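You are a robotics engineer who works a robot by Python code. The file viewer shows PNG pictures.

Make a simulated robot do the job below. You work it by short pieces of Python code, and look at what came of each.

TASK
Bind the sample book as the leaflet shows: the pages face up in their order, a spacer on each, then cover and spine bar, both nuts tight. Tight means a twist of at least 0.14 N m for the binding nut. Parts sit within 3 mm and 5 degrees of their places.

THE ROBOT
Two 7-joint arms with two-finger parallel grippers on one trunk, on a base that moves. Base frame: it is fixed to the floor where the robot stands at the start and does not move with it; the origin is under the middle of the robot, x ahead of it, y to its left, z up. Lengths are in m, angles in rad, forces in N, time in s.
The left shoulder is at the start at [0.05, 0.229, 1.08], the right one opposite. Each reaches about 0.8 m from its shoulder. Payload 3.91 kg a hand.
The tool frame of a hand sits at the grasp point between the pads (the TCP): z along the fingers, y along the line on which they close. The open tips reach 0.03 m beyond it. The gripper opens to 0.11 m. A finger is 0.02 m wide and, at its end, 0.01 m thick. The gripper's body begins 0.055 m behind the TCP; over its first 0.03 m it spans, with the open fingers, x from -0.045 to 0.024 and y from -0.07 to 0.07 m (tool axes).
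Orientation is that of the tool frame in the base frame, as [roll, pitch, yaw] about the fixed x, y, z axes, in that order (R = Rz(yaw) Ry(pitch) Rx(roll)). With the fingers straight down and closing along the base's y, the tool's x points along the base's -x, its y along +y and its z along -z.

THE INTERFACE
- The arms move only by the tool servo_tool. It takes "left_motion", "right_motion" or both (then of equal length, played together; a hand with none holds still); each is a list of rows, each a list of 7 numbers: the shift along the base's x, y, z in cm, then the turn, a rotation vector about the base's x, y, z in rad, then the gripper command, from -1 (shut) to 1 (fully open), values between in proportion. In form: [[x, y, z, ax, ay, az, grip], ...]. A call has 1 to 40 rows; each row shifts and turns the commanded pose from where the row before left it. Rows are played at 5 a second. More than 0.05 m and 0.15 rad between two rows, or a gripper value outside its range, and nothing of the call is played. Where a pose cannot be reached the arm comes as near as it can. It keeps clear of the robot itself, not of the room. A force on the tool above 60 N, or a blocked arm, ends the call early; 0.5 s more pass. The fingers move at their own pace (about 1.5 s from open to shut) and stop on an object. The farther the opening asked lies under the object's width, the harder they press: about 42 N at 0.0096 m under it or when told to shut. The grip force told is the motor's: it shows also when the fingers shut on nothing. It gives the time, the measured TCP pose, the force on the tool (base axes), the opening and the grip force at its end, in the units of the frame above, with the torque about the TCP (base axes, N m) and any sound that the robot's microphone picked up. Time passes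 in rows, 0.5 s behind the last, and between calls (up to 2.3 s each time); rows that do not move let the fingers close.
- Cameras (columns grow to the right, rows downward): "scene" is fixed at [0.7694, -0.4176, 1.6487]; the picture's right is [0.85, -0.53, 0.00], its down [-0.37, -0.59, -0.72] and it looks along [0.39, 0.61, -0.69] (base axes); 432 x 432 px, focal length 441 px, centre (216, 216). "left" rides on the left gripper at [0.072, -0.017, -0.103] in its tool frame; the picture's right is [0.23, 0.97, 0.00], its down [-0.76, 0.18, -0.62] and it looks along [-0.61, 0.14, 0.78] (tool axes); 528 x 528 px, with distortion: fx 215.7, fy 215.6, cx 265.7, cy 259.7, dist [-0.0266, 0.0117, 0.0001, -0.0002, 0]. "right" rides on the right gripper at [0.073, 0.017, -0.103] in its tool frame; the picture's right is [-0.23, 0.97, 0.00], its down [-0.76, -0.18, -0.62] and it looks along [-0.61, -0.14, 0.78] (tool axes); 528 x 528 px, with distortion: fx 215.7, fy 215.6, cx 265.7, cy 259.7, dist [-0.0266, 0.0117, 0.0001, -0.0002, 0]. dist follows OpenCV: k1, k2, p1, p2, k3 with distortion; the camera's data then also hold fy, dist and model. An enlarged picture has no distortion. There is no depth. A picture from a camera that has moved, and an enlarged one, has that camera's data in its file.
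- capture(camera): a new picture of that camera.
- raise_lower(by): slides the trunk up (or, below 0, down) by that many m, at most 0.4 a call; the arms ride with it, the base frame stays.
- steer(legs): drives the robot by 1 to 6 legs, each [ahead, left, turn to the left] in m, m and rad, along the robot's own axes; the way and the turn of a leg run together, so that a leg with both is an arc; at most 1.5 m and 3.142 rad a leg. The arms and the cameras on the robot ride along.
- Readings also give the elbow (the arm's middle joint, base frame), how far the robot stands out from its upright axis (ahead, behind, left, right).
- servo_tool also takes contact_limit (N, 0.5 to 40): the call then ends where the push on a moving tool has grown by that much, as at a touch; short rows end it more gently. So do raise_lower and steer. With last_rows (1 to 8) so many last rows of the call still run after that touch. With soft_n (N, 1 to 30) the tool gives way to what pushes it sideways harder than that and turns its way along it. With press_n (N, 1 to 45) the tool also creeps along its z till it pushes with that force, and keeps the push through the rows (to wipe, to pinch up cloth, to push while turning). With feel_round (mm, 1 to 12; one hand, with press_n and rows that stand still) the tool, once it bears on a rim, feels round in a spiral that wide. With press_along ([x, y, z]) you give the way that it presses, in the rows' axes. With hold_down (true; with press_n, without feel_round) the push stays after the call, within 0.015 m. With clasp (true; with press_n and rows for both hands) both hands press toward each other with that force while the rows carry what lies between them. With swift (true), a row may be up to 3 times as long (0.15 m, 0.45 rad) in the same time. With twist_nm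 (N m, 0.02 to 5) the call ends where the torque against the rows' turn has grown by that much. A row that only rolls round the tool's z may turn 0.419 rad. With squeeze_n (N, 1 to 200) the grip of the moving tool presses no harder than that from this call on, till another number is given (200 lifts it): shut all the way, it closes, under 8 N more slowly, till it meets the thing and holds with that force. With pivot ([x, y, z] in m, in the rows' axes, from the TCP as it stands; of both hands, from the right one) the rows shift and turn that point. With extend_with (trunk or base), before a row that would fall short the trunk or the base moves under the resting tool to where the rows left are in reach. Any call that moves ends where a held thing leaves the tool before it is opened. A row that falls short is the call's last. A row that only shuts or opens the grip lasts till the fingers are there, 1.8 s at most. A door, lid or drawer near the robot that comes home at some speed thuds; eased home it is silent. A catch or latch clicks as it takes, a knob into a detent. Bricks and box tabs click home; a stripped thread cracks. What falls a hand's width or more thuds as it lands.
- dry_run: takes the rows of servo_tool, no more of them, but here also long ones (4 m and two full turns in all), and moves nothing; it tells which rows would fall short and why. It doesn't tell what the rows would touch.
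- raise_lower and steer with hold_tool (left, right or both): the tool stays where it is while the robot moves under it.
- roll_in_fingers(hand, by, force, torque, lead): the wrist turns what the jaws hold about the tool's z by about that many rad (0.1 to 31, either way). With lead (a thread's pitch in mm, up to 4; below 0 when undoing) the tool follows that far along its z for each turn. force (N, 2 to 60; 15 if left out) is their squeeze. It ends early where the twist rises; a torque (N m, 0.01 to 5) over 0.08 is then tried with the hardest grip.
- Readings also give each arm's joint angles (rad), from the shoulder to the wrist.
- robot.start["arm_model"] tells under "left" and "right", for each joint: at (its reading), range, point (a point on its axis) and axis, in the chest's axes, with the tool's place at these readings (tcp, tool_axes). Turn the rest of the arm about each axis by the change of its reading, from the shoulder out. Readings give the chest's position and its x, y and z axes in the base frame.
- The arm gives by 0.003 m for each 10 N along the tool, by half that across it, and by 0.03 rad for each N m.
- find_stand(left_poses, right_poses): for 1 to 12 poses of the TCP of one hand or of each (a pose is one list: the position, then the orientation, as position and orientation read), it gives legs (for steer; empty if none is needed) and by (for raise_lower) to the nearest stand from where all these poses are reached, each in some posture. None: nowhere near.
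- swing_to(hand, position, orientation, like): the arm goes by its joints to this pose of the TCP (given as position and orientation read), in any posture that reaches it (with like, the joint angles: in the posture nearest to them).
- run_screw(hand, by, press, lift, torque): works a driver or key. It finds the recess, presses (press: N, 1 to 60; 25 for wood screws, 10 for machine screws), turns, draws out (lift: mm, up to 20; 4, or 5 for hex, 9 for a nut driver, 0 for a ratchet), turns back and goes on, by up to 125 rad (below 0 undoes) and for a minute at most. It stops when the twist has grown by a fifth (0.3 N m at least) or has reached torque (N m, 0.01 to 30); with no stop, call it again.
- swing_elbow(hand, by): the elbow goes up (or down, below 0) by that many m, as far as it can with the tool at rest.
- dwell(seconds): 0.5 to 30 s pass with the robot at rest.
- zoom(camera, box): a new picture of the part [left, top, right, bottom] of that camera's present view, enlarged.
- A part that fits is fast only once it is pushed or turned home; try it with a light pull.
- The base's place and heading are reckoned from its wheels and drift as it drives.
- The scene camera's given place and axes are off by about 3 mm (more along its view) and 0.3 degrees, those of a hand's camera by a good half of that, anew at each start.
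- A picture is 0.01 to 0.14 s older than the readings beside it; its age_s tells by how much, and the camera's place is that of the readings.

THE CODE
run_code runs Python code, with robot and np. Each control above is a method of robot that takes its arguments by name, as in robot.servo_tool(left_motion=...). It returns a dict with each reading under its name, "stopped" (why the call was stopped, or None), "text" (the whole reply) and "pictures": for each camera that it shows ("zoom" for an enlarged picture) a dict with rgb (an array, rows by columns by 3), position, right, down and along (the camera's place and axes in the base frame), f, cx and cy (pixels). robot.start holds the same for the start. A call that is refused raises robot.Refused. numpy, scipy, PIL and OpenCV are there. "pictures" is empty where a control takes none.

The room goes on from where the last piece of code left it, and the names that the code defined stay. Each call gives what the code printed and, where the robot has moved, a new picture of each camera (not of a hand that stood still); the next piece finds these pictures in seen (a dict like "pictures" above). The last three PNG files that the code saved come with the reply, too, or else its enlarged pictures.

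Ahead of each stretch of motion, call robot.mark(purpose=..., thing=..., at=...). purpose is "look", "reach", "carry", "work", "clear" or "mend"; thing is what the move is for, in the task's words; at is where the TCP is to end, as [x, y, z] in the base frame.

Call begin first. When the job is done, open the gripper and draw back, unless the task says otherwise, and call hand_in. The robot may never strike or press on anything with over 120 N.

Request:
begin()

```text
The code runs in /workdir/runs/start0.
time: 0.0
left_position: [0.5279, 0.2578, 1.1208]
left_orientation: [-3.141, 0.0, -3.139]
left_wrist_force: [-0.8, 0.2, -0.2]
left_moment: [0.03, 0.03, -0.05]
left_gripper_width: 0.1102
left_grip_force: 0.1
left_joint angles: [1.951, 0.623, -1.443, 1.162, 1.731, -2.011, 0.597]
left_elbow: [0.2934, 0.3956, 1.1815]
right_position: [0.3276, -0.1317, 1.1196]
right_orientation: [-3.142, 0.001, 3.141]
right_wrist_force: [-1.4, -0.2, -0.5]
right_moment: [0.02, 0.01, -0.01]
right_gripper_width: 0.1101
right_grip_force: 0.1
right_joint angles: [1.899, 0.628, -1.14, 1.962, -1.04, 2.011, -1.627]
right_elbow: [0.2965, -0.3953, 1.1742]
trunk travel left (down, up): [-0.3, 0.203]
robot x, y, heading: [0.0036, -0.0006, -0.001]
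stands out: [0.576, 0.295, 0.458, 0.465]
chest position: [-0.0001, -0.0004, 1.0796]
chest axes: [[1.0, 0.0, 0.0], [0.0, 1.0, 0.0], [0.0, 0.0, 1.0]]
at 0 s; pictures: scene, right, left
```

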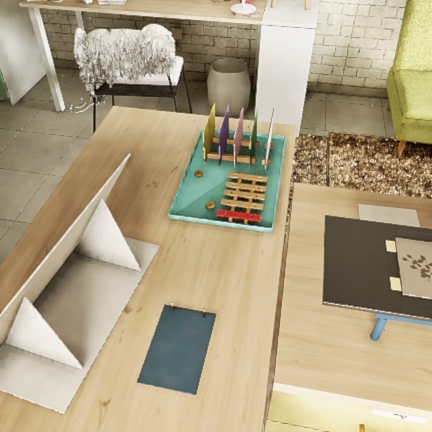

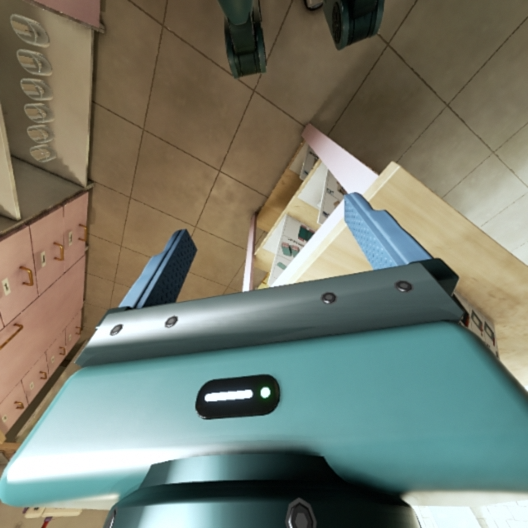

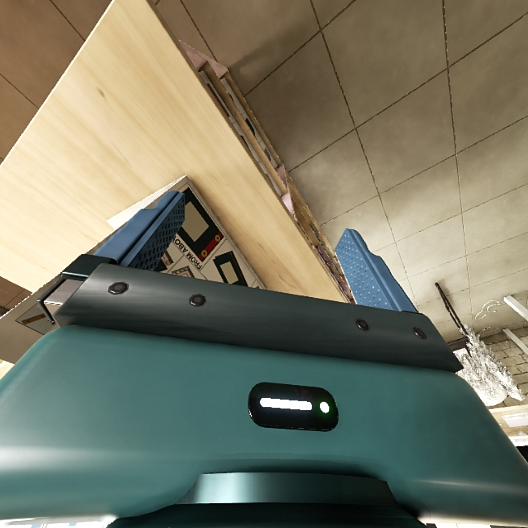

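```python
import numpy as np, json
from PIL import Image
print({k:(v if k not in('pictures','arm_model','text') else None) for k,v in robot.start.items()})
print(robot.start['arm_model'])
for k,p in robot.start['pictures'].items():
    print(k,{a:b for a,b in p.items() if a!='rgb'})
z=robot.zoom(camera='scene',box=[160,95,300,235]); Image.fromarray(z['pictures']['zoom']['rgb']).save('a.png')
print(z['pictures']['zoom']['rgb'].shape)
z=robot.zoom(camera='scene',box=[120,285,240,405]); Image.fromarray(z['pictures']['zoom']['rgb']).save('b.png')
z=robot.zoom(camera='scene',box=[0,140,280,420]); Image.fromarray(z['pictures']['zoom']['rgb']).save('c.png')
```

```text
{'stopped': None, 'text': None, 'time': 0.0, 'left_position': [0.5279, 0.2578, 1.1208], 'left_orientation': [-3.141, 0.0, -3.139], 'left_wrist_force': [-0.8, 0.2, -0.2], 'left_moment': [0.03, 0.03, -0.05], 'left_gripper_width': 0.1102, 'left_grip_force': 0.1, 'left_joint angles': [1.951, 0.623, -1.443, 1.162, 1.731, -2.011, 0.597], 'left_elbow': [0.2934, 0.3956, 1.1815], 'right_position': [0.3276, -0.1317, 1.1196], 'right_orientation': [-3.142, 0.001, 3.141], 'right_wrist_force': [-1.4, -0.2, -0.5], 'right_moment': [0.02, 0.01, -0.01], 'right_gripper_width': 0.1101, 'right_grip_force': 0.1, 'right_joint angles': [1.899, 0.628, -1.14, 1.962, -1.04, 2.011, -1.627], 'right_elbow': [0.2965, -0.3953, 1.1742], 'trunk travel left (down, up)': [-0.3, 0.203], 'robot x, y, heading': [0.0036, -0.0006, -0.001], 'stands out': [0.576, 0.295, 0.458, 0.465], 'chest position': [-0.0001, -0.0004, 1.0796], 'chest axes': [[1.0, 0.0, 0.0], [0.0, 1.0, 0.0], [0.0, 0.0, 1.0]], 'pictures': None, 'arm_model': None}
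{'left': {'at': [1.9511, 0.62238, -1.44321, 1.16204, 1.73172, -2.0101, 0.59743], 'range': [[-1.15192, 2.96706], [-0.40143, 2.56563], [-2.56563, 2.56563], [0.03491, 2.51327], [-2.86234, 2.86234], [-2.00713, 2.00713], [-3.00197, 3.00197]], 'point': [[0.05, 0.1646, 0.0], [0.05, 0.229, 0.0], [0.1202, 0.2832, 0.028], [0.2937, 0.3936, 0.1002], [0.3756, 0.3619, 0.1439], [0.5284, 0.2583, 0.2306], [0.5284, 0.2583, 0.1756]], 'axis': [[0.0, -1.0, 0.0], [-0.3712, 0.0, 0.9286], [-0.7545, -0.5829, -0.3016], [0.437, -0.1034, -0.8935], [-0.7492, 0.5079, -0.4252], [-0.5613, -0.8276, 0.0004], [0.0003, 0.0003, 1.0]], 'slides': [False, False, False, False, False, False, False], 'tcp': [0.5283, 0.2583, 0.0406], 'tool_axes': [[-1.0, -0.0014, 0.0003], [-0.0014, 1.0, -0.0003], [-0.0003, -0.0003, -1.0]]}, 'right': {'at': [1.89909, 0.62919, -1.14005, 1.96175, -1.04091, 2.00992, -1.627], 'range': [[-1.15192, 2.96706], [-0.40143, 2.56563], [-2.56563, 2.56563], [0.03491, 2.51327], [-2.86234, 2.86234], [-2.00713, 2.00713], [-3.00197, 3.00197]], 'point': [[0.05, -0.1646, 0.0], [0.05, -0.229, 0.0], [0.1212, -0.2837, 0.0242], [0.2947, -0.3967, 0.0922], [0.3166, -0.3153, 0.1422], [0.3272, -0.131, 0.229], [0.3272, -0.131, 0.174]], 'axis': [[0.0, -1.0, 0.0], [0.3225, 0.0, -0.9466], [0.7653, -0.5885, 0.2607], [-0.5256, -0.3376, 0.7809], [0.0519, 0.9035, 0.4255], [-0.9984, 0.0573, 0.0001], [-0.0001, 0.0004, -1.0]], 'slides': [False, False, False, False, False, False, False], 'tcp': [0.3272, -0.1309, 0.039], 'tool_axes': [[-1.0, 0.0011, 0.0001], [0.0011, 1.0, 0.0004], [-0.0001, 0.0004, -1.0]]}}
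scene {'position': array([ 0.7694, -0.4176,  1.6487]), 'right': array([ 0.8451, -0.5345,  0.    ]), 'down': array([-0.3702, -0.5853, -0.7214]), 'along': array([ 0.3856,  0.6097, -0.6925]), 'f': 440.8, 'cx': 216.0, 'cy': 216.0, 'age_s': 0.106}
right {'position': array([ 0.2547, -0.1134,  1.2214]), 'right': array([ 2.286e-01,  9.735e-01, -5.000e-04]), 'down': array([ 0.7615, -0.1785,  0.6231]), 'along': array([ 0.6066, -0.1428, -0.7822]), 'f': 215.7, 'cx': 265.7, 'cy': 259.7, 'fy': 215.6, 'dist': array([-0.0266,  0.0117,  0.0001, -0.0002,  0.    ]), 'model': 'radial', 'age_s': 0.054}
left {'position': array([0.4538, 0.241 , 1.2242]), 'right': array([-0.2296,  0.9732, -0.001 ]), 'down': array([0.7603, 0.18  , 0.624 ]), 'along': array([ 0.6076,  0.1426, -0.7814]), 'f': 215.7, 'cx': 265.7, 'cy': 259.7, 'fy': 215.6, 'dist': array([-0.0266,  0.0117,  0.0001, -0.0002,  0.    ]), 'model': 'radial', 'age_s': 0.053}
(432, 432, 3)
at 0 s; pictures: a.png, b.png, c.png
```

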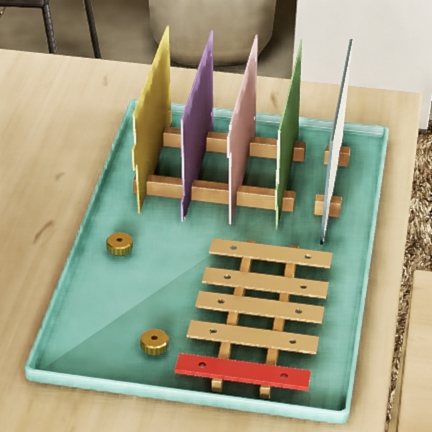

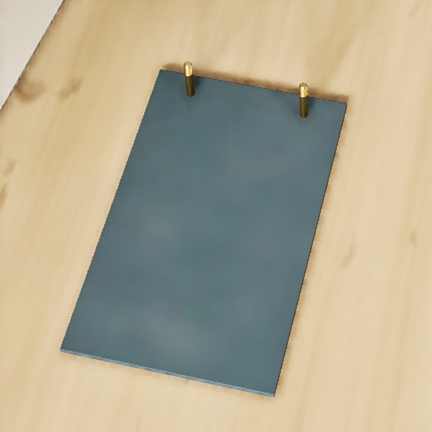

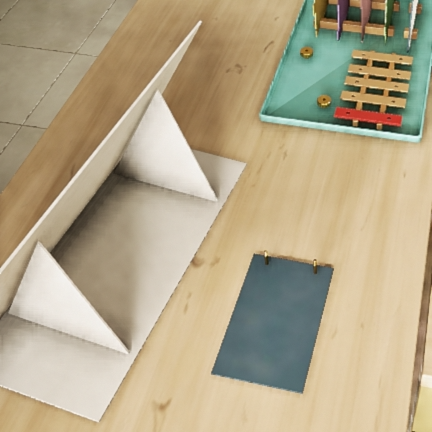

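```python
import cv2
def ray(p,u,v):
    if 'dist' in p and p.get('dist') is not None:
        K=np.array([[p['f'],0,p['cx']],[0,p.get('fy',p['f']),p['cy']],[0,0,1]])
        x,y=cv2.undistortPoints(np.array([[[u,v]]],float),K,np.array(p['dist'],float))[0,0]
    else:
        x=(u-p['cx'])/p['f']; y=(v-p['cy'])/p.get('fy',p['f'])
    d=np.array(p['along'])+x*np.array(p['right'])+y*np.array(p['down'])
    return np.array(p['position']),d/np.linalg.norm(d)
def onz(p,u,v,z):
    o,d=ray(p,u,v); return o+d*(z-o[2])/d[2]
def proj(p,X):
    X=np.array(X,float)-p['position']
    x=X@p['right']/(X@p['along']); y=X@p['down']/(X@p['along'])
    if p.get('dist') is not None:
        k1,k2,p1,p2,k3=p['dist']; r2=x*x+y*y; s=1+k1*r2+k2*r2*r2+k3*r2**3
        x,y=x*s+2*p1*x*y+p2*(r2+2*x*x), y*s+p1*(r2+2*y*y)+2*p2*x*y
    return np.array([p['cx']+p['f']*x,p['cy']+p.get('fy',p['f'])*y])
def tri(obs):
    A=np.zeros((3,3));b=np.zeros(3)
    for p,u,v in obs:
        o,d=ray(p,u,v);M=np.eye(3)-np.outer(d,d);A+=M;b+=M@o
    X=np.linalg.solve(A,b)
    return X,[np.round(proj(p,X)-[u,v],1) for p,u,v in obs]
S0=robot.start['pictures']['scene'];L0=robot.start['pictures']['left'];R0=robot.start['pictures']['right']
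print(tri([(L0,94,-2),(R0,393,161)]))
for z in (0.75,0.8,0.85):
    print(z)
    for n,(u,v) in dict(tabFL=(112,108),tabFR=(294,125),tabR=(266,430),board1=(165,304),board2=(216,314),board3=(196,395),board4=(137,382),st1=(159,245),st2=(64,414),tray1=(168,217),tray2=(272,232),tray3=(286,137),tray4=(203,128),tabL=(0,265)).items():
        print(n,np.round(onz(S0,u,v,z),3))
z=robot.zoom(camera='left',box=[120,160,280,320]); Image.fromarray(z['pictures']['zoom']['rgb']).save('a.png')
z=robot.zoom(camera='right',box=[300,130,528,358]); Image.fromarray(z['pictures']['zoom']['rgb']).save('b.png')
z=robot.zoom(camera='scene',box=[195,100,285,190]); Image.fromarray(z['pictures']['zoom']['rgb']).save('c.png')
```

```text
(array([0.40383513, 0.05255864, 0.86653031]), [array([  4.7, -25.2]), array([-5.9, 13.7])])
0.75
tabFL [1.252 1.114 0.75 ]
tabFR [1.781 0.634 0.75 ]
tabR [ 1.029 -0.189  0.75 ]
board1 [0.999 0.178 0.75 ]
board2 [1.089 0.088 0.75 ]
board3 [ 0.949 -0.056  0.75 ]
board4 [0.858 0.035 0.75 ]
st1 [1.075 0.36  0.75 ]
st2 [0.706 0.052 0.75 ]
tray1 [1.148 0.445 0.75 ]
tray2 [1.369 0.233 0.75 ]
tray3 [1.705 0.587 0.75 ]
tray4 [1.481 0.799 0.75 ]
tabL [0.688 0.52  0.75 ]
0.8
tabFL [1.225 1.029 0.8  ]
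tabFR [1.724 0.575 0.8  ]
tabR [ 1.015 -0.202  0.8  ]
board1 [0.986 0.145 0.8  ]
board2 [1.071 0.06  0.8  ]
board3 [ 0.939 -0.076  0.8  ]
board4 [0.853 0.009 0.8  ]
st1 [1.058 0.317 0.8  ]
st2 [0.709 0.026 0.8  ]
tray1 [1.127 0.397 0.8  ]
tray2 [1.336 0.197 0.8  ]
tray3 [1.653 0.531 0.8  ]
tray4 [1.442 0.731 0.8  ]
tabL [0.693 0.468 0.8  ]
0.85
tabFL [1.198 0.944 0.85 ]
tabFR [1.668 0.517 0.85 ]
tabR [ 1.001 -0.215  0.85 ]
board1 [0.974 0.112 0.85 ]
board2 [1.053 0.032 0.85 ]
board3 [ 0.929 -0.096  0.85 ]
board4 [ 0.848 -0.016  0.85 ]
st1 [1.041 0.274 0.85 ]
st2 [ 0.713 -0.     0.85 ]
tray1 [1.106 0.349 0.85 ]
tray2 [1.302 0.161 0.85 ]
tray3 [1.601 0.475 0.85 ]
tray4 [1.402 0.663 0.85 ]
tabL [0.697 0.416 0.85 ]
at 0 s; pictures: a.png, b.png, c.png
```

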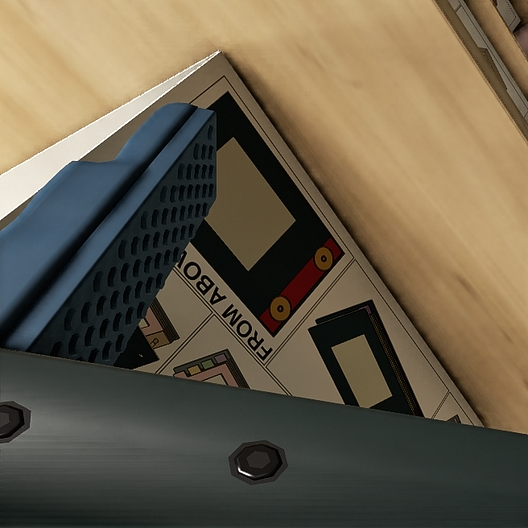

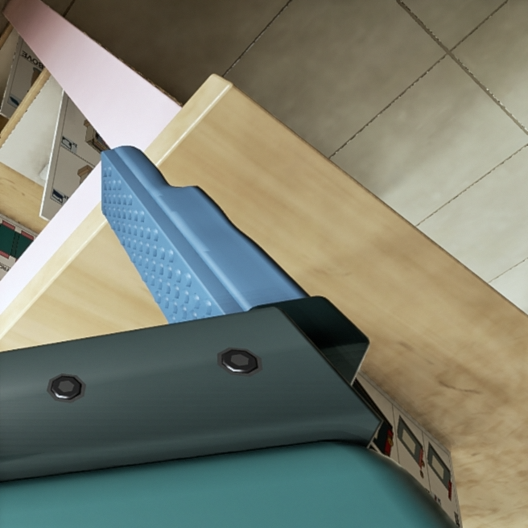

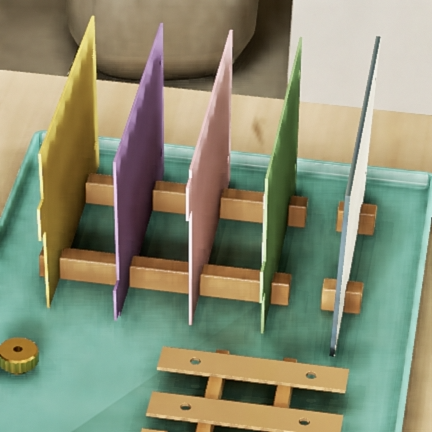

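```python
def up(p,box,s,name):
    im=Image.fromarray(p['rgb']).crop(box); im.resize((im.width*s,im.height*s),Image.LANCZOS).save(name)
up(L0,(0,0,528,528),2,'a.png'); up(R0,(0,0,528,528),2,'b.png'); up(S0,(0,0,432,432),2,'c.png')
```

```text
at 0 s; pictures: a.png, b.png, c.png
```

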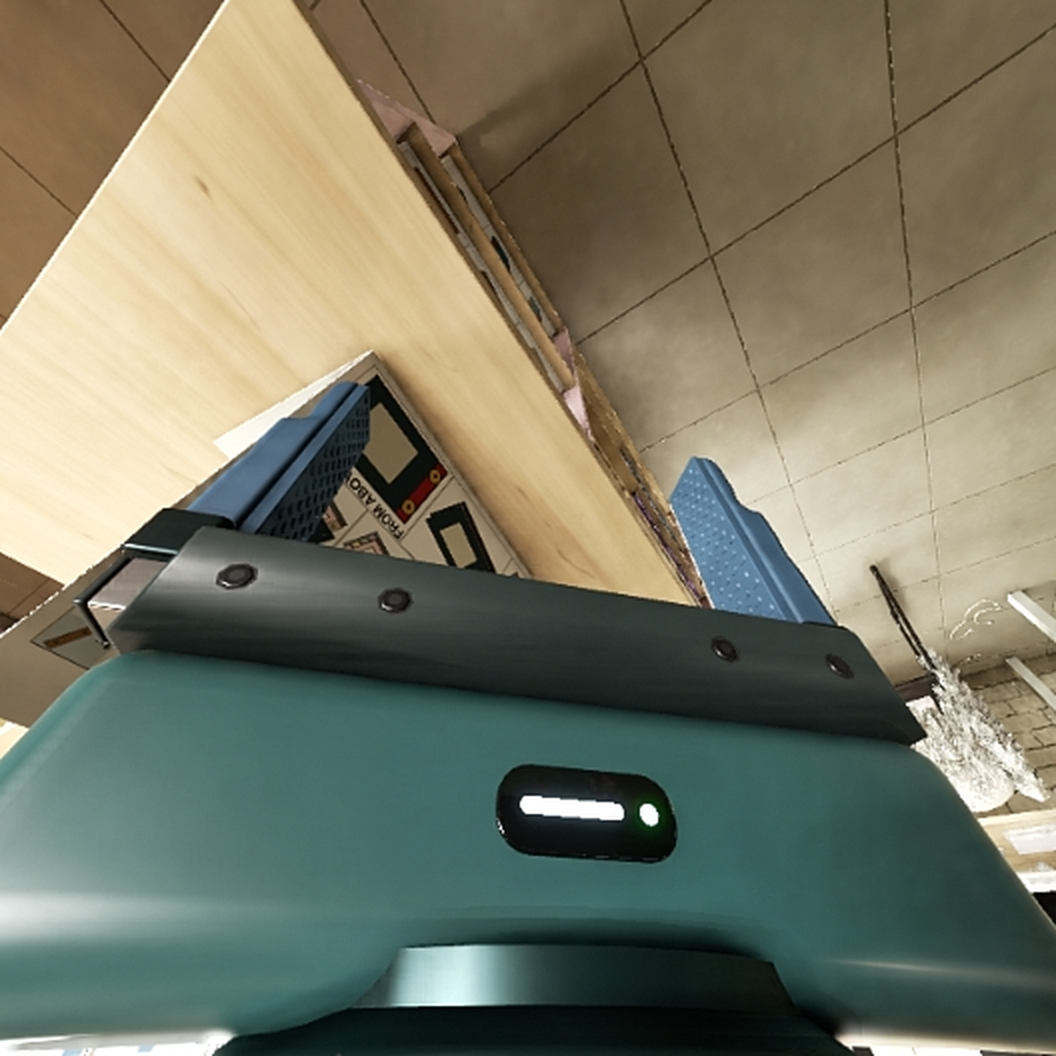

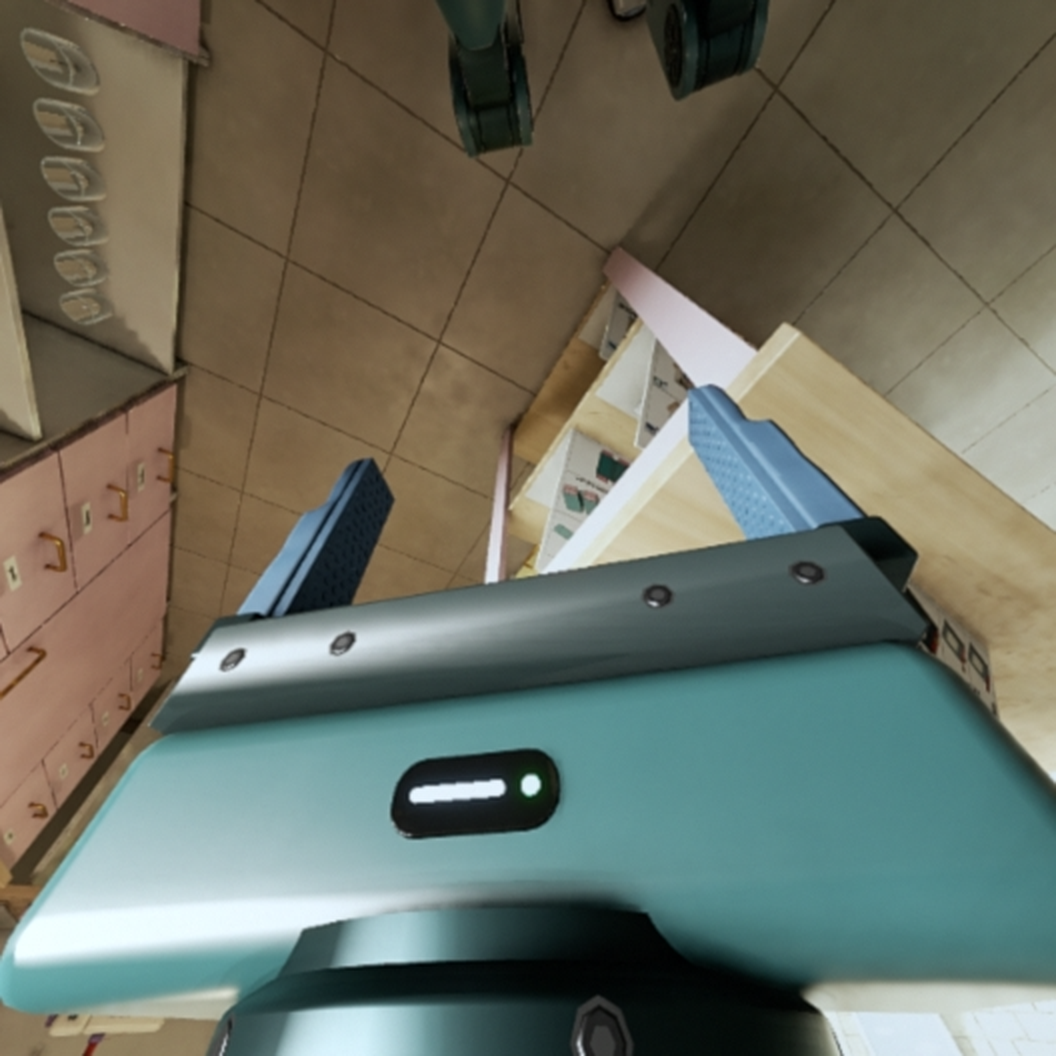

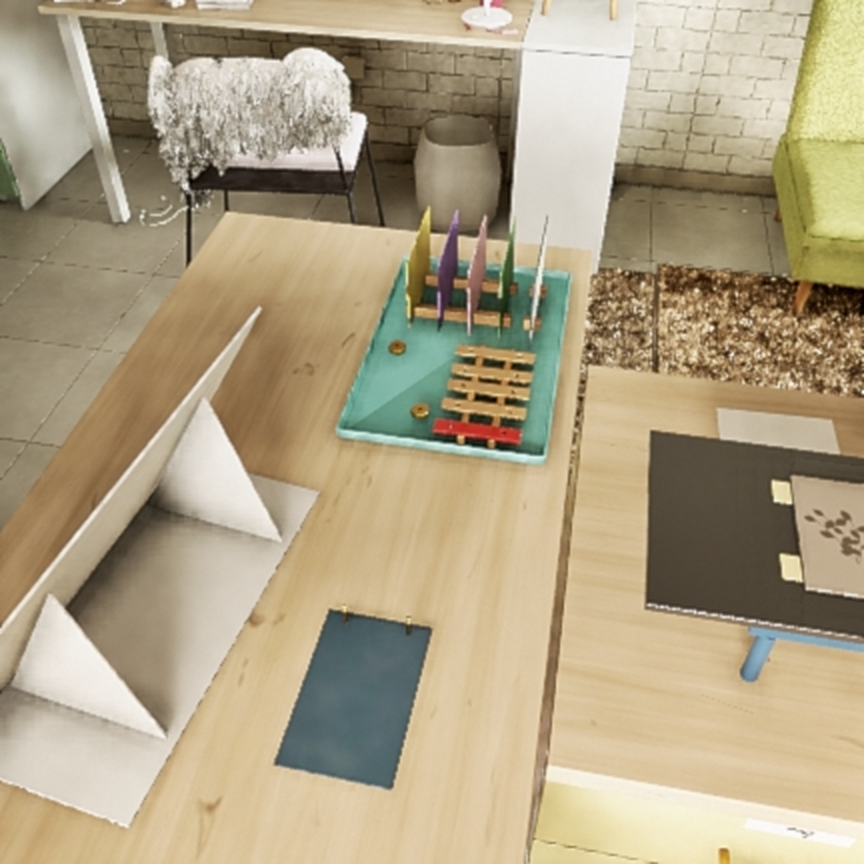

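```python
def plane(p,a,b):
    o,d1=ray(p,*a);_,d2=ray(p,*b);n=np.cross(d1,d2);n/=np.linalg.norm(n);return o,n
h=lambda u,v:(u/2-.25,v/2-.25)
o,n1=plane(L0,h(226,0),h(0,332)); _,n2=plane(L0,h(294,0),h(695,600))
d=np.cross(n1,n2); d*=-np.sign(d[2]); 
o2,d2=ray(R0,*h(797,331))
A=np.zeros((3,3));b=np.zeros(3)
for oo,dd in((o,d/np.linalg.norm(d)),(o2,d2)):
    M=np.eye(3)-np.outer(dd,dd);A+=M;b+=M@oo
X=np.linalg.solve(A,b);print(X,proj(R0,X)*2)
for z in (0.8,0.83,0.86,0.9):
    print(z,'L edge L',onz(L0,*h(294,0),z)[:2].round(3),onz(L0,*h(695,600),z)[:2].round(3),'S',onz(S0,*h(224,212),z)[:2].round(3),onz(S0,*h(0,532),z)[:2].round(3),'R',onz(R0,*h(797,331),z)[:2].round(3),onz(R0,*h(1056,530),z)[:2].round(3))
print(tri([(L0,*h(213,441)),(S0,*h(128,826))]))
```

```text
[0.39578446 0.07591983 0.85331844] [797.9846244  327.95800718]
0.8 L edge L [0.401 0.071] [0.876 0.589] S [1.231 1.045] [0.692 0.466] R [0.418 0.102] [0.752 0.464]
0.83 L edge L [0.405 0.083] [0.846 0.564] S [1.214 0.993] [0.695 0.435] R [0.407 0.087] [0.717 0.423]
0.86 L edge L [0.409 0.095] [0.816 0.54 ] S [1.198 0.942] [0.697 0.404] R [0.395 0.072] [0.681 0.382]
0.9 L edge L [0.414 0.111] [0.776 0.507] S [1.176 0.873] [0.701 0.362] R [0.38  0.051] [0.634 0.327]
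(array([ 0.71239902, -0.00666978,  0.86408921]), [array([0.7, 1. ]), array([-0.7,  1.2])])
at 0 s; pictures: none, as the robot has not moved
```

```python
ZT=0.855
O=np.array([0.396,0.076,0]);th=np.radians(47.4)
U=np.array([np.cos(th),np.sin(th),0]);V=np.array([np.sin(th),-np.cos(th),0]);Z=np.array([0,0,1.])
def uv(X): X=np.array(X)-O; return np.array([X@U,X@V,X[2]]).round(4)
def xyz(u,v,z): return O+u*U+v*V+z*Z
def zoom(cam,box,name=None,s=2):
    p=robot.zoom(camera=cam,box=list(box))['pictures']['zoom']
    if name:
        im=Image.fromarray(p['rgb']); im.resize((im.width*s,im.height*s),Image.BICUBIC).save(name)
    return p
Za=zoom('scene',[195,98,285,188],'a.png'); Zb=zoom('scene',[185,160,275,250],'b.png'); Zc=zoom('scene',[155,280,227,352],'c.png')
for n,(u,v) in dict(rt1=h(548,768),rt2=h(590,366),tabFL=h(224,212),tabFR=h(589,250),tabR=h(527,864)).items(): print(n,uv(onz(S0,u,v,ZT)))
for z in (0,0.05,0.1): print('wheels',onz(R0,*h(495,153),z).round(3),onz(R0,*h(680,98),z).round(3))
print('leg',uv(onz(R0,*h(617,250),0)),uv(onz(R0,*h(510,428),0)))
print('cab',uv(onz(R0,*h(208,60),0)),uv(onz(R0,*h(185,372),0)),uv(onz(R0,*h(165,680),0)))
print(robot.find_stand.__doc__)
```

```text
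rt1 [0.2783 0.6476 0.855 ]
rt2 [0.8759 0.6557 0.855 ]
tabFL [1.1883e+00 6.0000e-04 8.5500e-01]
tabFR [1.1791 0.6385 0.855 ]
tabR [0.1896 0.6372 0.855 ]
wheels [ 0.19  -0.181  0.   ] [0.193 0.213 0.   ]
wheels [ 0.193 -0.178  0.05 ] [0.196 0.199 0.05 ]
wheels [ 0.195 -0.176  0.1  ] [0.198 0.186 0.1  ]
leg [0.0104 0.0395 0.    ] [0.0042 0.5884 0.    ]
cab [-0.8817  0.176   0.    ] [-0.8933  0.8879  0.    ] [-0.9077  2.7536  0.    ]
None
at 0 s; pictures: a.png, b.png, c.png
```

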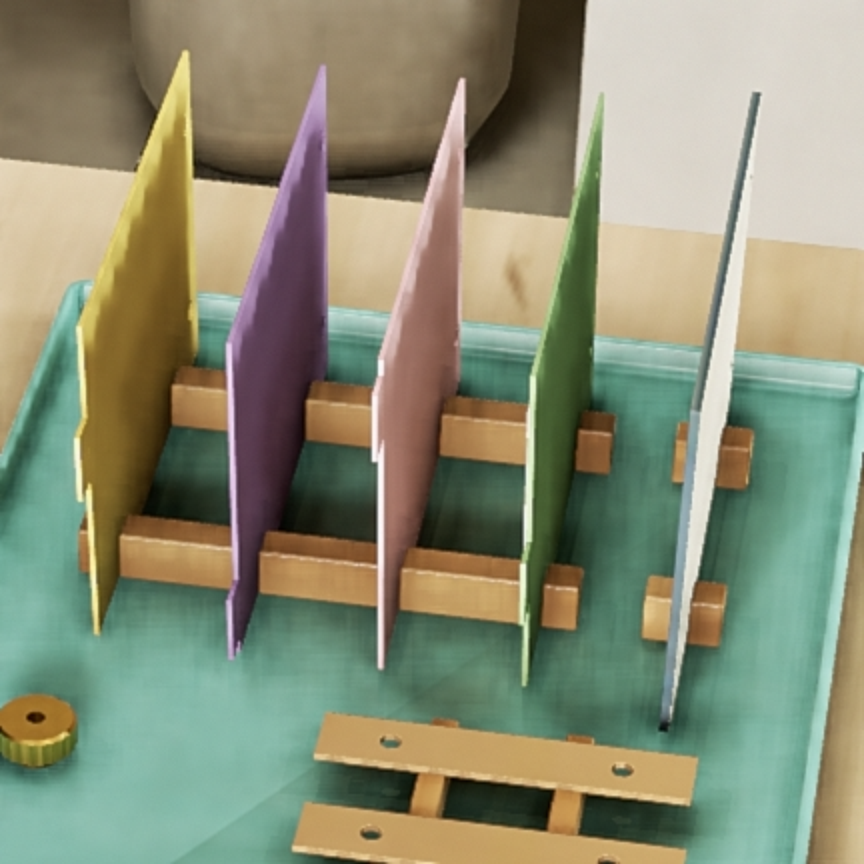

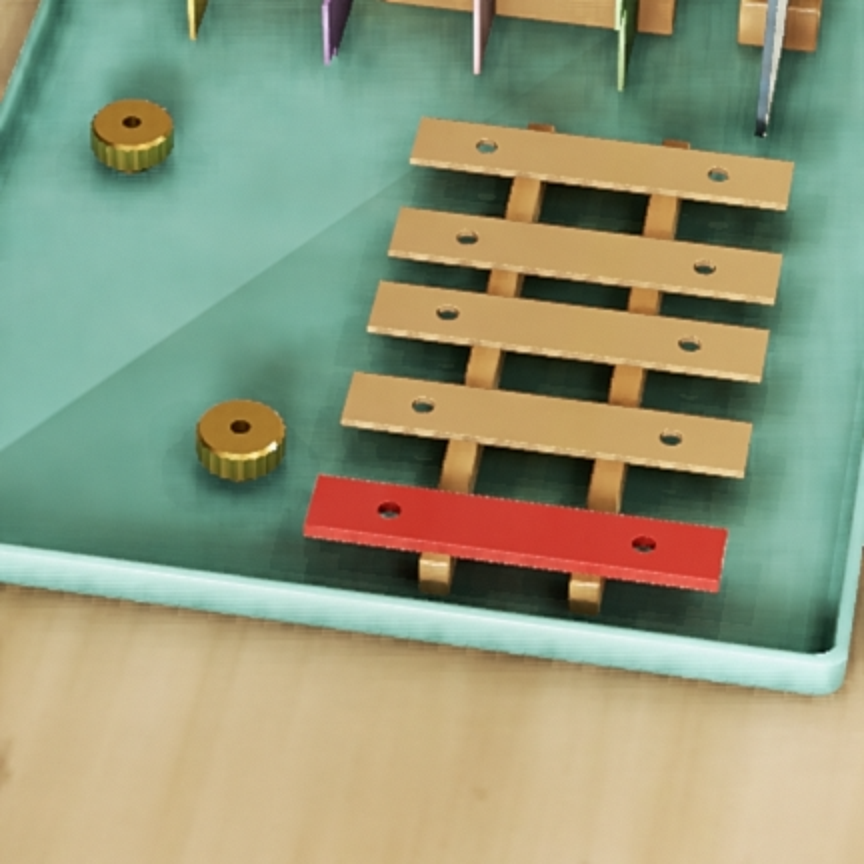

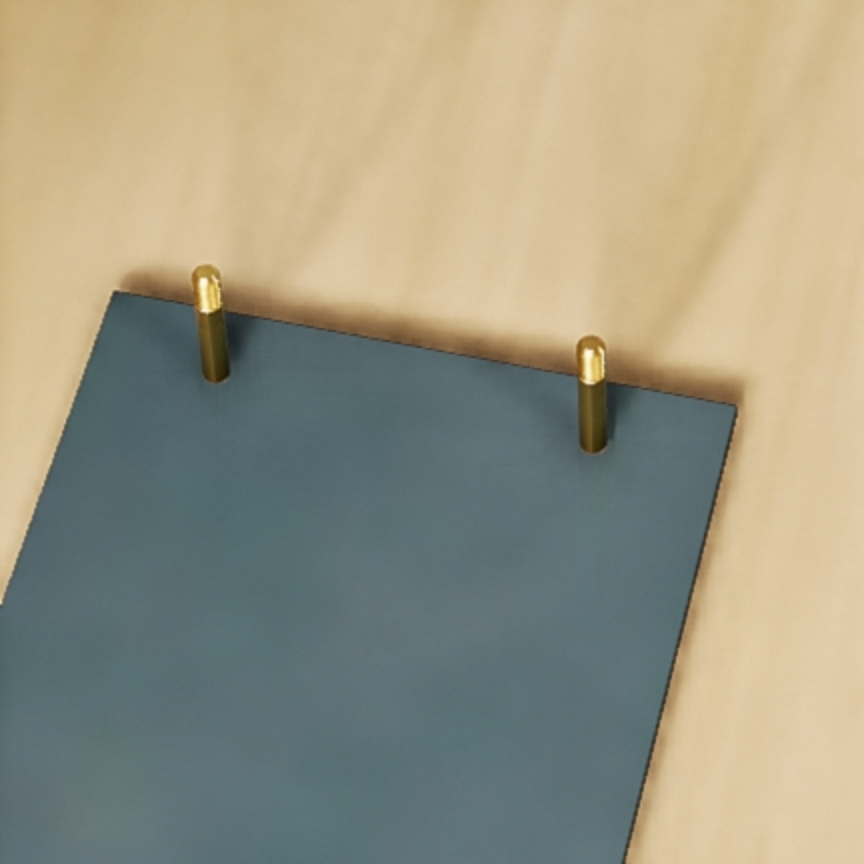

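```python
def onplane(p,u,v,n,X0):
    o,d=ray(p,u,v);return o+d*((np.array(X0)-o)@n)/(d@n)
for n,(b,t,tf) in dict(yel=((97,633),(80,326),(186,51)),pur=((233,657),(229,343),(322,66)),pink=((381,667),(379,360),(462,78)),green=((525,685),(532,377),(601,93)),cover=((664,729),(693,410),(756,93))).items():
    B=onz(Za,*h(*b),ZT+0.006); T=onplane(Za,*h(*t),U,B); F=onz(Za,*h(*tf),T[2])
    print(n,uv(B),uv(T),uv(F))
for n,pts in dict(s4=[(421,117),(794,162),(786,203),(410,160),(486,146),(718,175)],s3=[(467,237),(704,267)],s2=[(447,313),(689,344)],s1=[(423,405),(671,438)],bar=[(317,476),(727,529),(719,581),(304,530),(389,510),(644,544)]).items():
    print(n,[uv(onz(Zb,*h(*q),ZT+0.014))[:2] for q in pts])
for q in [(131,122),(92,130),(172,130),(240,427),(197,435),(285,435)]: print('nut',uv(onz(Zb,*h(*q),ZT+0.014)))
for b,t in [((216,375),(206,268)),((593,446),(591,338))]:
    B=onz(Zc,*h(*b),ZT+0.003);print('post',uv(B),uv(onplane(Zc,*h(*t),U,B)))
for q in [(115,291),(737,405)]:print(uv(onz(Zc,*h(*q),ZT+0.003)))
print('post dia', np.linalg.norm(onz(Zc,*h(580,440),ZT+.003)-onz(Zc,*h(607,443),ZT+.003)))
print('hole dia', np.linalg.norm(onz(Zb,*h(411,404),ZT+.014)-onz(Zb,*h(435,406),ZT+.014)))
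# leaflet
for n,q in dict(b1=(319,491),b2=(128,826),g1=(282,543),g2=(166,737)).items(): print(n,uv(onz(S0,*h(*q),ZT+.002)))
print('front corner',uv(onz(L0,*h(372,350),ZT+.002)), uv(onz(L0,*h(530,575),ZT+.002)))
```

```text
yel [0.9089 0.3911 0.861 ] [0.9089 0.3881 0.9709] [1.0681 0.3898 0.9709]
pur [0.9045 0.4343 0.861 ] [0.9045 0.4325 0.9732] [1.0626 0.4341 0.9732]
pink [0.9077 0.4793 0.861 ] [0.9077 0.4755 0.9705] [1.0679 0.4776 0.9705]
green [0.9067 0.5235 0.861 ] [0.9067 0.5196 0.9706] [1.0663 0.5214 0.9706]
cover [0.8929 0.5669 0.861 ] [0.8929 0.5665 0.9743] [1.0684 0.5691 0.9743]
s4 [array([0.8727, 0.4675]), array([0.8712, 0.5785]), array([0.8519, 0.578 ]), array([0.8521, 0.4676]), array([0.8625, 0.4885]), array([0.8612, 0.5572])]
s3 [array([0.8202, 0.4893]), array([0.8191, 0.5578])]
s2 [array([0.7862, 0.4888]), array([0.7852, 0.5574])]
s1 [array([0.7467, 0.4882]), array([0.7456, 0.5569])]
bar [array([0.7133, 0.4646]), array([0.7125, 0.5758]), array([0.6923, 0.5758]), array([0.6919, 0.4649]), array([0.7036, 0.4859]), array([0.7028, 0.5547])]
nut [0.855  0.3833 0.869 ]
nut [0.8492 0.3728 0.869 ]
nut [0.8534 0.3961 0.869 ]
nut [0.7289 0.4404 0.869 ]
nut [0.7236 0.4295 0.869 ]
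nut [0.7279 0.4531 0.869 ]
post [0.3976 0.4242 0.858 ] [0.3976 0.4247 0.8903]
post [0.3951 0.4925 0.858 ] [0.3951 0.4927 0.8907]
[0.4115 0.4021 0.858 ]
[0.4079 0.5156 0.858 ]
post dia 0.004757775024987655
hole dia 0.00663495944340605
b1 [0.5755 0.3445 0.857 ]
b2 [0.1578 0.2863 0.857 ]
g1 [0.49   0.3245 0.857 ]
g2 [0.2429 0.2865 0.857 ]
front corner [0.1785 0.1043 0.857 ] [0.4728 0.1456 0.857 ]
at 0 s; pictures: none, as the robot has not moved
```

```python
import time
Zw=zoom('right',[200,0,400,200],'a.png')
Zl=zoom('left',[150,20,350,220],'b.png')
# leaflet top far corner
n=np.array(xyz(0.5755,0.3445,0)-xyz(0.1578,0.2863,0));n/=np.linalg.norm(n)
T=onplane(S0,*h(260,308),n,xyz(0.5755,0.3445,0));print('top far',uv(T))
print('top near',uv(onz(S0,*h(0,628),T[2])))
print('gusset top',uv(onplane(S0,*h(205,400),n,xyz(0.49,0.3245,0))),uv(onplane(S0,*h(52,596),n,xyz(0.2429,0.2865,0))))
r=robot.dry_run(right_motion=[[5,0,0,0,0,0,1]]);print(r)
```

```text
top far [0.581  0.3051 1.119 ]
top near [0.1821 0.246  1.119 ]
gusset top [0.498  0.2668 1.0603] [0.2507 0.2304 1.0591]
{'stopped': None, 'text': 'every row is in reach', 'every row is in reach': '', 'pictures': {}}
at 0 s; pictures: scene, a.png, b.png
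```

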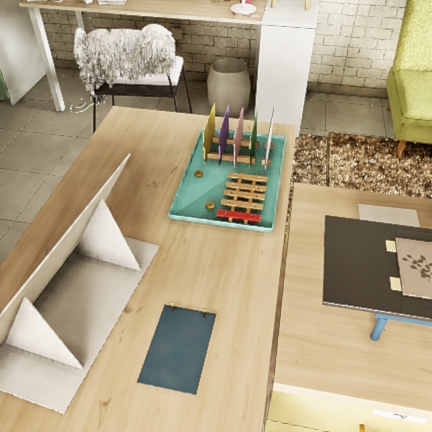

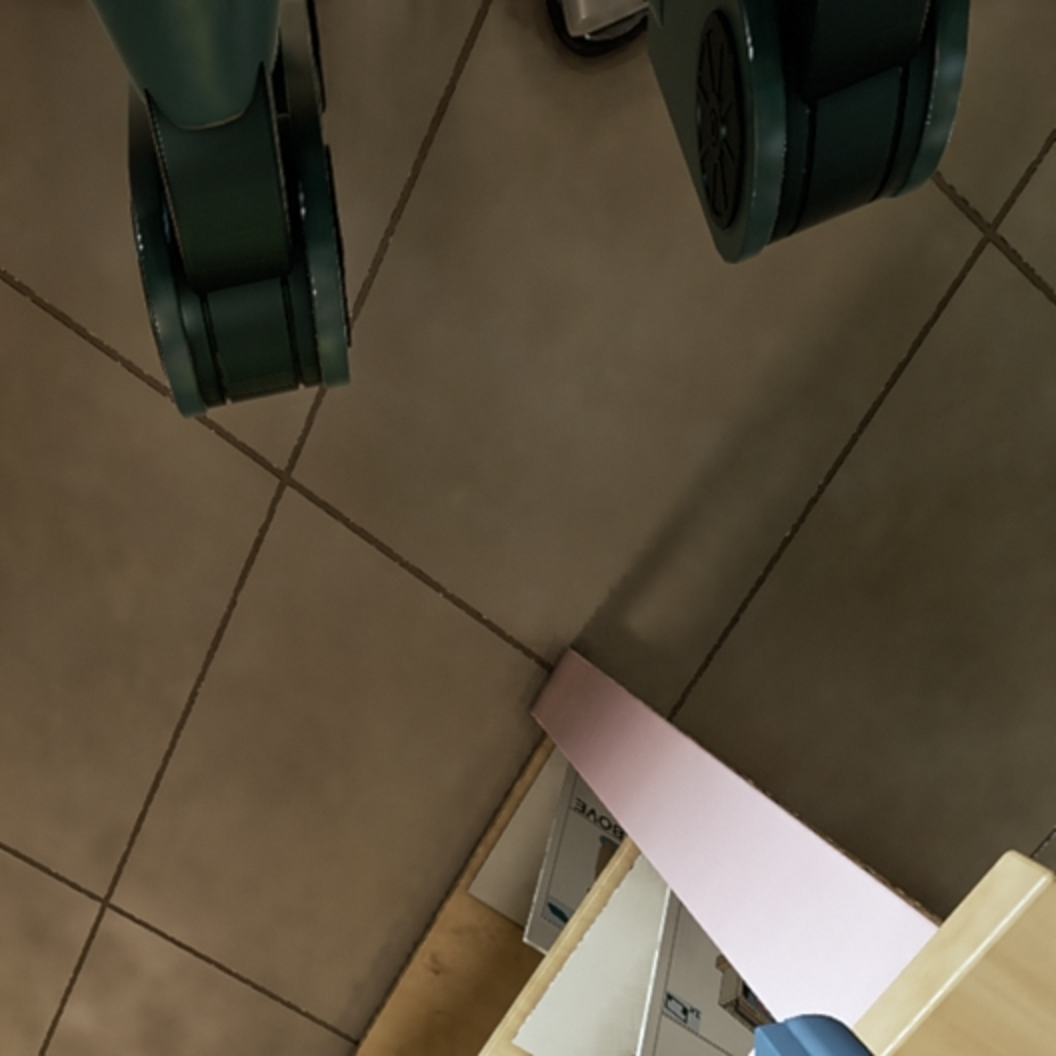

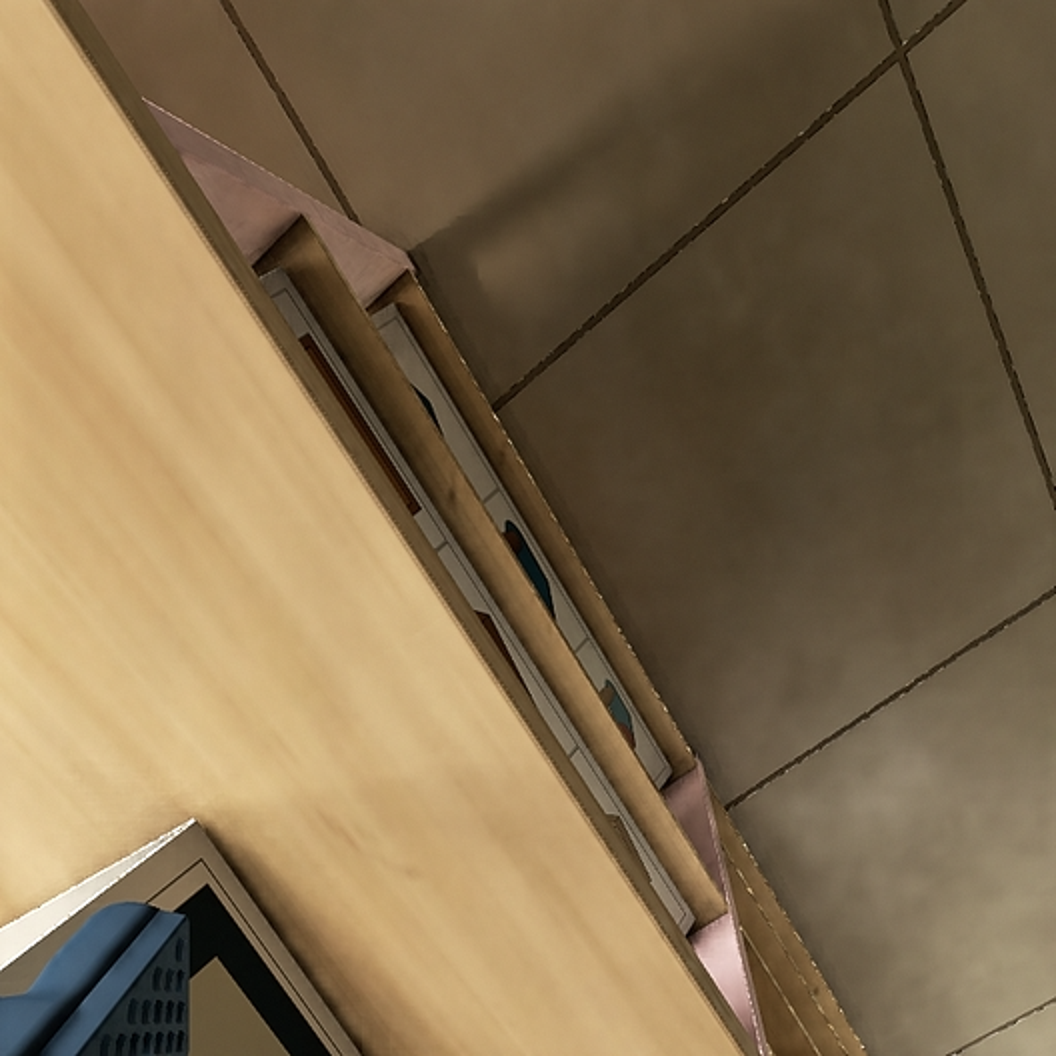

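```python
for z in (0,0.2,0.3,0.4,0.5,0.6):
    print(z,[onz(Zw,*h(*q),z)[:2].round(3) for q in [(190,415),(348,380),(735,262),(935,180),(595,50),(128,130)]])
from scipy.spatial.transform import Rotation as Rot
from scipy.optimize import least_squares
AM=robot.start['arm_model']
def fk(q,side='right'):
    m=AM[side];R=np.eye(3);t=np.zeros(3);pts=[];axs=[]
    for i in range(7):
        a=np.array(m['axis'][i]);a=a/np.linalg.norm(a);p=np.array(m['point'][i])
        pts.append(R@p+t);axs.append(R@a)
        Ri=Rot.from_rotvec(a*(q[i]-m['at'][i])).as_matrix()
        t=t+R@(p-Ri@p);R=R@Ri
    return R@np.array(m['tcp'])+t,R@np.array(m['tool_axes']).T,np.array(pts),np.array(axs)
p,R,pts,axs=fk(np.zeros(7));print(p.round(3));print(R.round(2));print(pts.round(4));print(axs.round(2))
print(robot.find_stand(right_poses=[list(xyz(0.396,0.4925,0.88))+[np.pi,0,np.pi+th]]))
```

```text
0 [array([ 0.186, -0.232]), array([ 0.195, -0.099]), array([0.197, 0.211]), array([0.186, 0.359]), array([0.062, 0.114]), array([ 0.022, -0.227])]
0.2 [array([ 0.198, -0.213]), array([ 0.205, -0.102]), array([0.206, 0.158]), array([0.197, 0.281]), array([0.094, 0.077]), array([ 0.06 , -0.208])]
0.3 [array([ 0.203, -0.203]), array([ 0.21 , -0.103]), array([0.211, 0.131]), array([0.203, 0.243]), array([0.109, 0.059]), array([ 0.079, -0.199])]
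0.4 [array([ 0.209, -0.193]), array([ 0.215, -0.104]), array([0.216, 0.104]), array([0.209, 0.204]), array([0.125, 0.04 ]), array([ 0.098, -0.19 ])]
0.5 [array([ 0.214, -0.184]), array([ 0.22 , -0.105]), array([0.221, 0.078]), array([0.214, 0.165]), array([0.141, 0.021]), array([ 0.117, -0.18 ])]
0.6 [array([ 0.22 , -0.174]), array([ 0.224, -0.106]), array([0.225, 0.051]), array([0.22 , 0.127]), array([0.157, 0.003]), array([ 0.136, -0.171])]
[ 0.05  -0.229 -0.8  ]
[[-1. -0.  0.]
 [-0.  1. -0.]
 [-0. -0. -1.]]
[[ 0.05   -0.1646  0.    ]
 [ 0.05   -0.229   0.    ]
 [ 0.05   -0.229  -0.093 ]
 [ 0.07   -0.229  -0.31  ]
 [ 0.0501 -0.2291 -0.406 ]
 [ 0.0501 -0.2291 -0.6099]
 [ 0.0501 -0.2291 -0.6649]]
[[ 0. -1.  0.]
 [-1.  0. -0.]
 [ 0. -0. -1.]
 [ 0. -1.  0.]
 [ 0.  0. -1.]
 [-0. -1. -0.]
 [ 0. -0. -1.]]
{'stopped': None, 'text': 'legs: [[0.525, -0.45, 0.0], [0.0, 0.0, 1.571]]\nby: 0.0', 'legs': [[0.525, -0.45, 0.0], [0.0, 0.0, 1.571]], 'by': 0.0, 'pictures': {}}
at 0 s; pictures: scene
```

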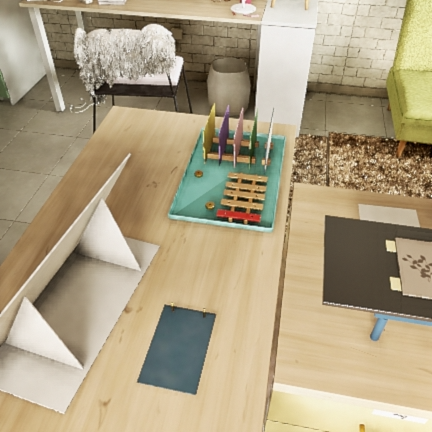

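```python
def rpy(R): return Rot.from_matrix(R).as_euler('xyz')
def Rof(o): return Rot.from_euler('xyz',o).as_matrix()
def frame(zv,xv):
    zv=np.array(zv,float);zv/=np.linalg.norm(zv);xv=np.array(xv,float);xv=xv-zv*(xv@zv);xv/=np.linalg.norm(xv)
    return np.array([xv,np.cross(zv,xv),zv]).T
def pose6(P,R): return [float(a) for a in P]+[float(a) for a in rpy(R)]
def stand_of(r,b=(0.0036,-0.0006,-0.001)):
    if r.get('legs') is None: return r['text']
    x,y,t=b
    for a,l,dt in r['legs']:
        x+=a*np.cos(t)-l*np.sin(t);y+=a*np.sin(t)+l*np.cos(t);t+=dt
    return uv([x,y,0])[:2],round(np.degrees(t-th),1),r['by'],r['legs']
tests={'nut1':[(xyz(.853,.385,.88),frame(-Z,-V))],'sp4':[(xyz(.862,.523,.88),frame(-Z,-V))],'sp1':[(xyz(.746,.523,.88),frame(-Z,-V))],
'cover':[(xyz(.91,.567,.95),frame(U*.866-Z*.5,Z))],'yel':[(xyz(.92,.39,.95),frame(U*.866-Z*.5,Z))],
'post+sp':[(xyz(.746,.523,.88),frame(-Z,-V)),(xyz(.396,.458,.89),frame(-Z,-V))],
'post+nut':[(xyz(.853,.385,.88),frame(-Z,-V)),(xyz(.396,.424,.89),frame(-Z,-V))],
'place':[(xyz(.25,.458,.94),frame(U*.94-Z*.34,V)),(xyz(.396,.458,.89),frame(-Z,-V))]}
for n,ps in tests.items():
    for side in('right','left'):
        try:
            r=robot.find_stand(**{side+'_poses':[pose6(*a) for a in ps]});print(n,side,stand_of(r))
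        except Exception as e: print(n,side,e)
```

```text
nut1 right (array([ 0.7422, -0.2975]), np.float64(-17.4), 0.0, [[0.675, 0.825, 0.0], [0.0, 0.0, 0.524]])
nut1 left (array([ 0.6363, -0.302 ]), np.float64(-137.5), 0.0, [[0.6, 0.75, 0.0], [0.0, 0.0, -1.571]])
sp4 right legs: None
by: None
sp4 left legs: None
by: None
sp1 right legs: None
by: None
sp1 left legs: None
by: None
cover right legs: None
by: None
cover left legs: None
by: None
yel right (array([ 0.6363, -0.302 ]), np.float64(-17.4), 0.0, [[0.6, 0.75, 0.0], [0.0, 0.0, 0.524]])
yel left (array([ 0.6363, -0.302 ]), np.float64(-137.5), 0.0, [[0.6, 0.75, 0.0], [0.0, 0.0, -1.571]])
post+sp right legs: None
by: None
post+sp left legs: None
by: None
post+nut right (array([ 0.6363, -0.302 ]), np.float64(-17.4), 0.0, [[0.6, 0.75, 0.0], [0.0, 0.0, 0.524]])
post+nut left legs: None
by: None
place right (array([-0.2986,  0.4541]), np.float64(42.6), 0.0, [[0.525, -0.45, 0.0], [0.0, 0.0, 1.571]])
place left (array([-0.2986,  0.4541]), np.float64(-62.5), 0.1, [[0.525, -0.45, 0.0], [0.0, 0.0, -0.262]])
at 0 s; pictures: scene
```

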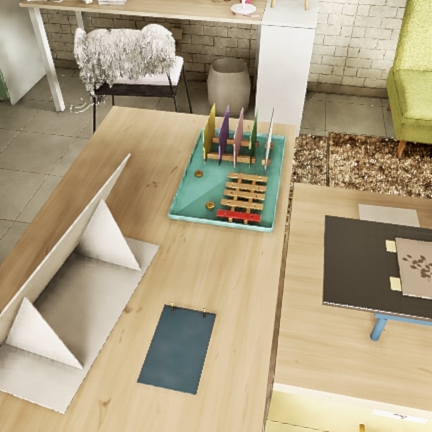

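```python
res=set();t0=time.time()
for u in (0.3,0.45,0.62,0.7,0.78,0.9,1.0):
    for v in (0.44,0.47,0.5,0.53):
        for side in ('right','left'):
            r=robot.find_stand(**{side+'_poses':[pose6(xyz(u,v,.9),frame(-Z,-V))]})
            s=stand_of(r)
            if not isinstance(s,str): res.add((tuple(s[0].round(3)),float(s[1]),s[2],side))
    if time.time()-t0>100: break
for a in sorted(res): print([float(x) for x in a[0]],a[1:])
print(time.time()-t0)
```

```text
[-0.345, 0.293] (-62.5, 0.0, 'left')
[-0.34, 0.187] (-77.5, 0.0, 'left')
[-0.34, 0.187] (42.6, 0.0, 'right')
[-0.299, 0.454] (-77.5, 0.0, 'left')
[-0.299, 0.454] (-62.5, 0.0, 'left')
[-0.299, 0.454] (-47.5, 0.0, 'left')
[-0.299, 0.454] (42.6, 0.0, 'right')
[0.424, -0.311] (-137.5, 0.0, 'left')
[0.424, -0.311] (-17.4, 0.0, 'right')
[0.53, -0.307] (-137.5, 0.0, 'left')
[0.53, -0.307] (-17.4, 0.0, 'right')
[0.636, -0.302] (-137.5, 0.0, 'left')
[0.636, -0.302] (-17.4, 0.0, 'right')
[0.742, -0.298] (-137.5, 0.0, 'left')
[0.742, -0.298] (-17.4, 0.0, 'right')
[0.848, -0.293] (-137.5, 0.0, 'left')
[0.848, -0.293] (-17.4, 0.0, 'right')
[0.954, -0.288] (-17.4, 0.0, 'right')
14.706900119781494
at 0 s; pictures: scene
```

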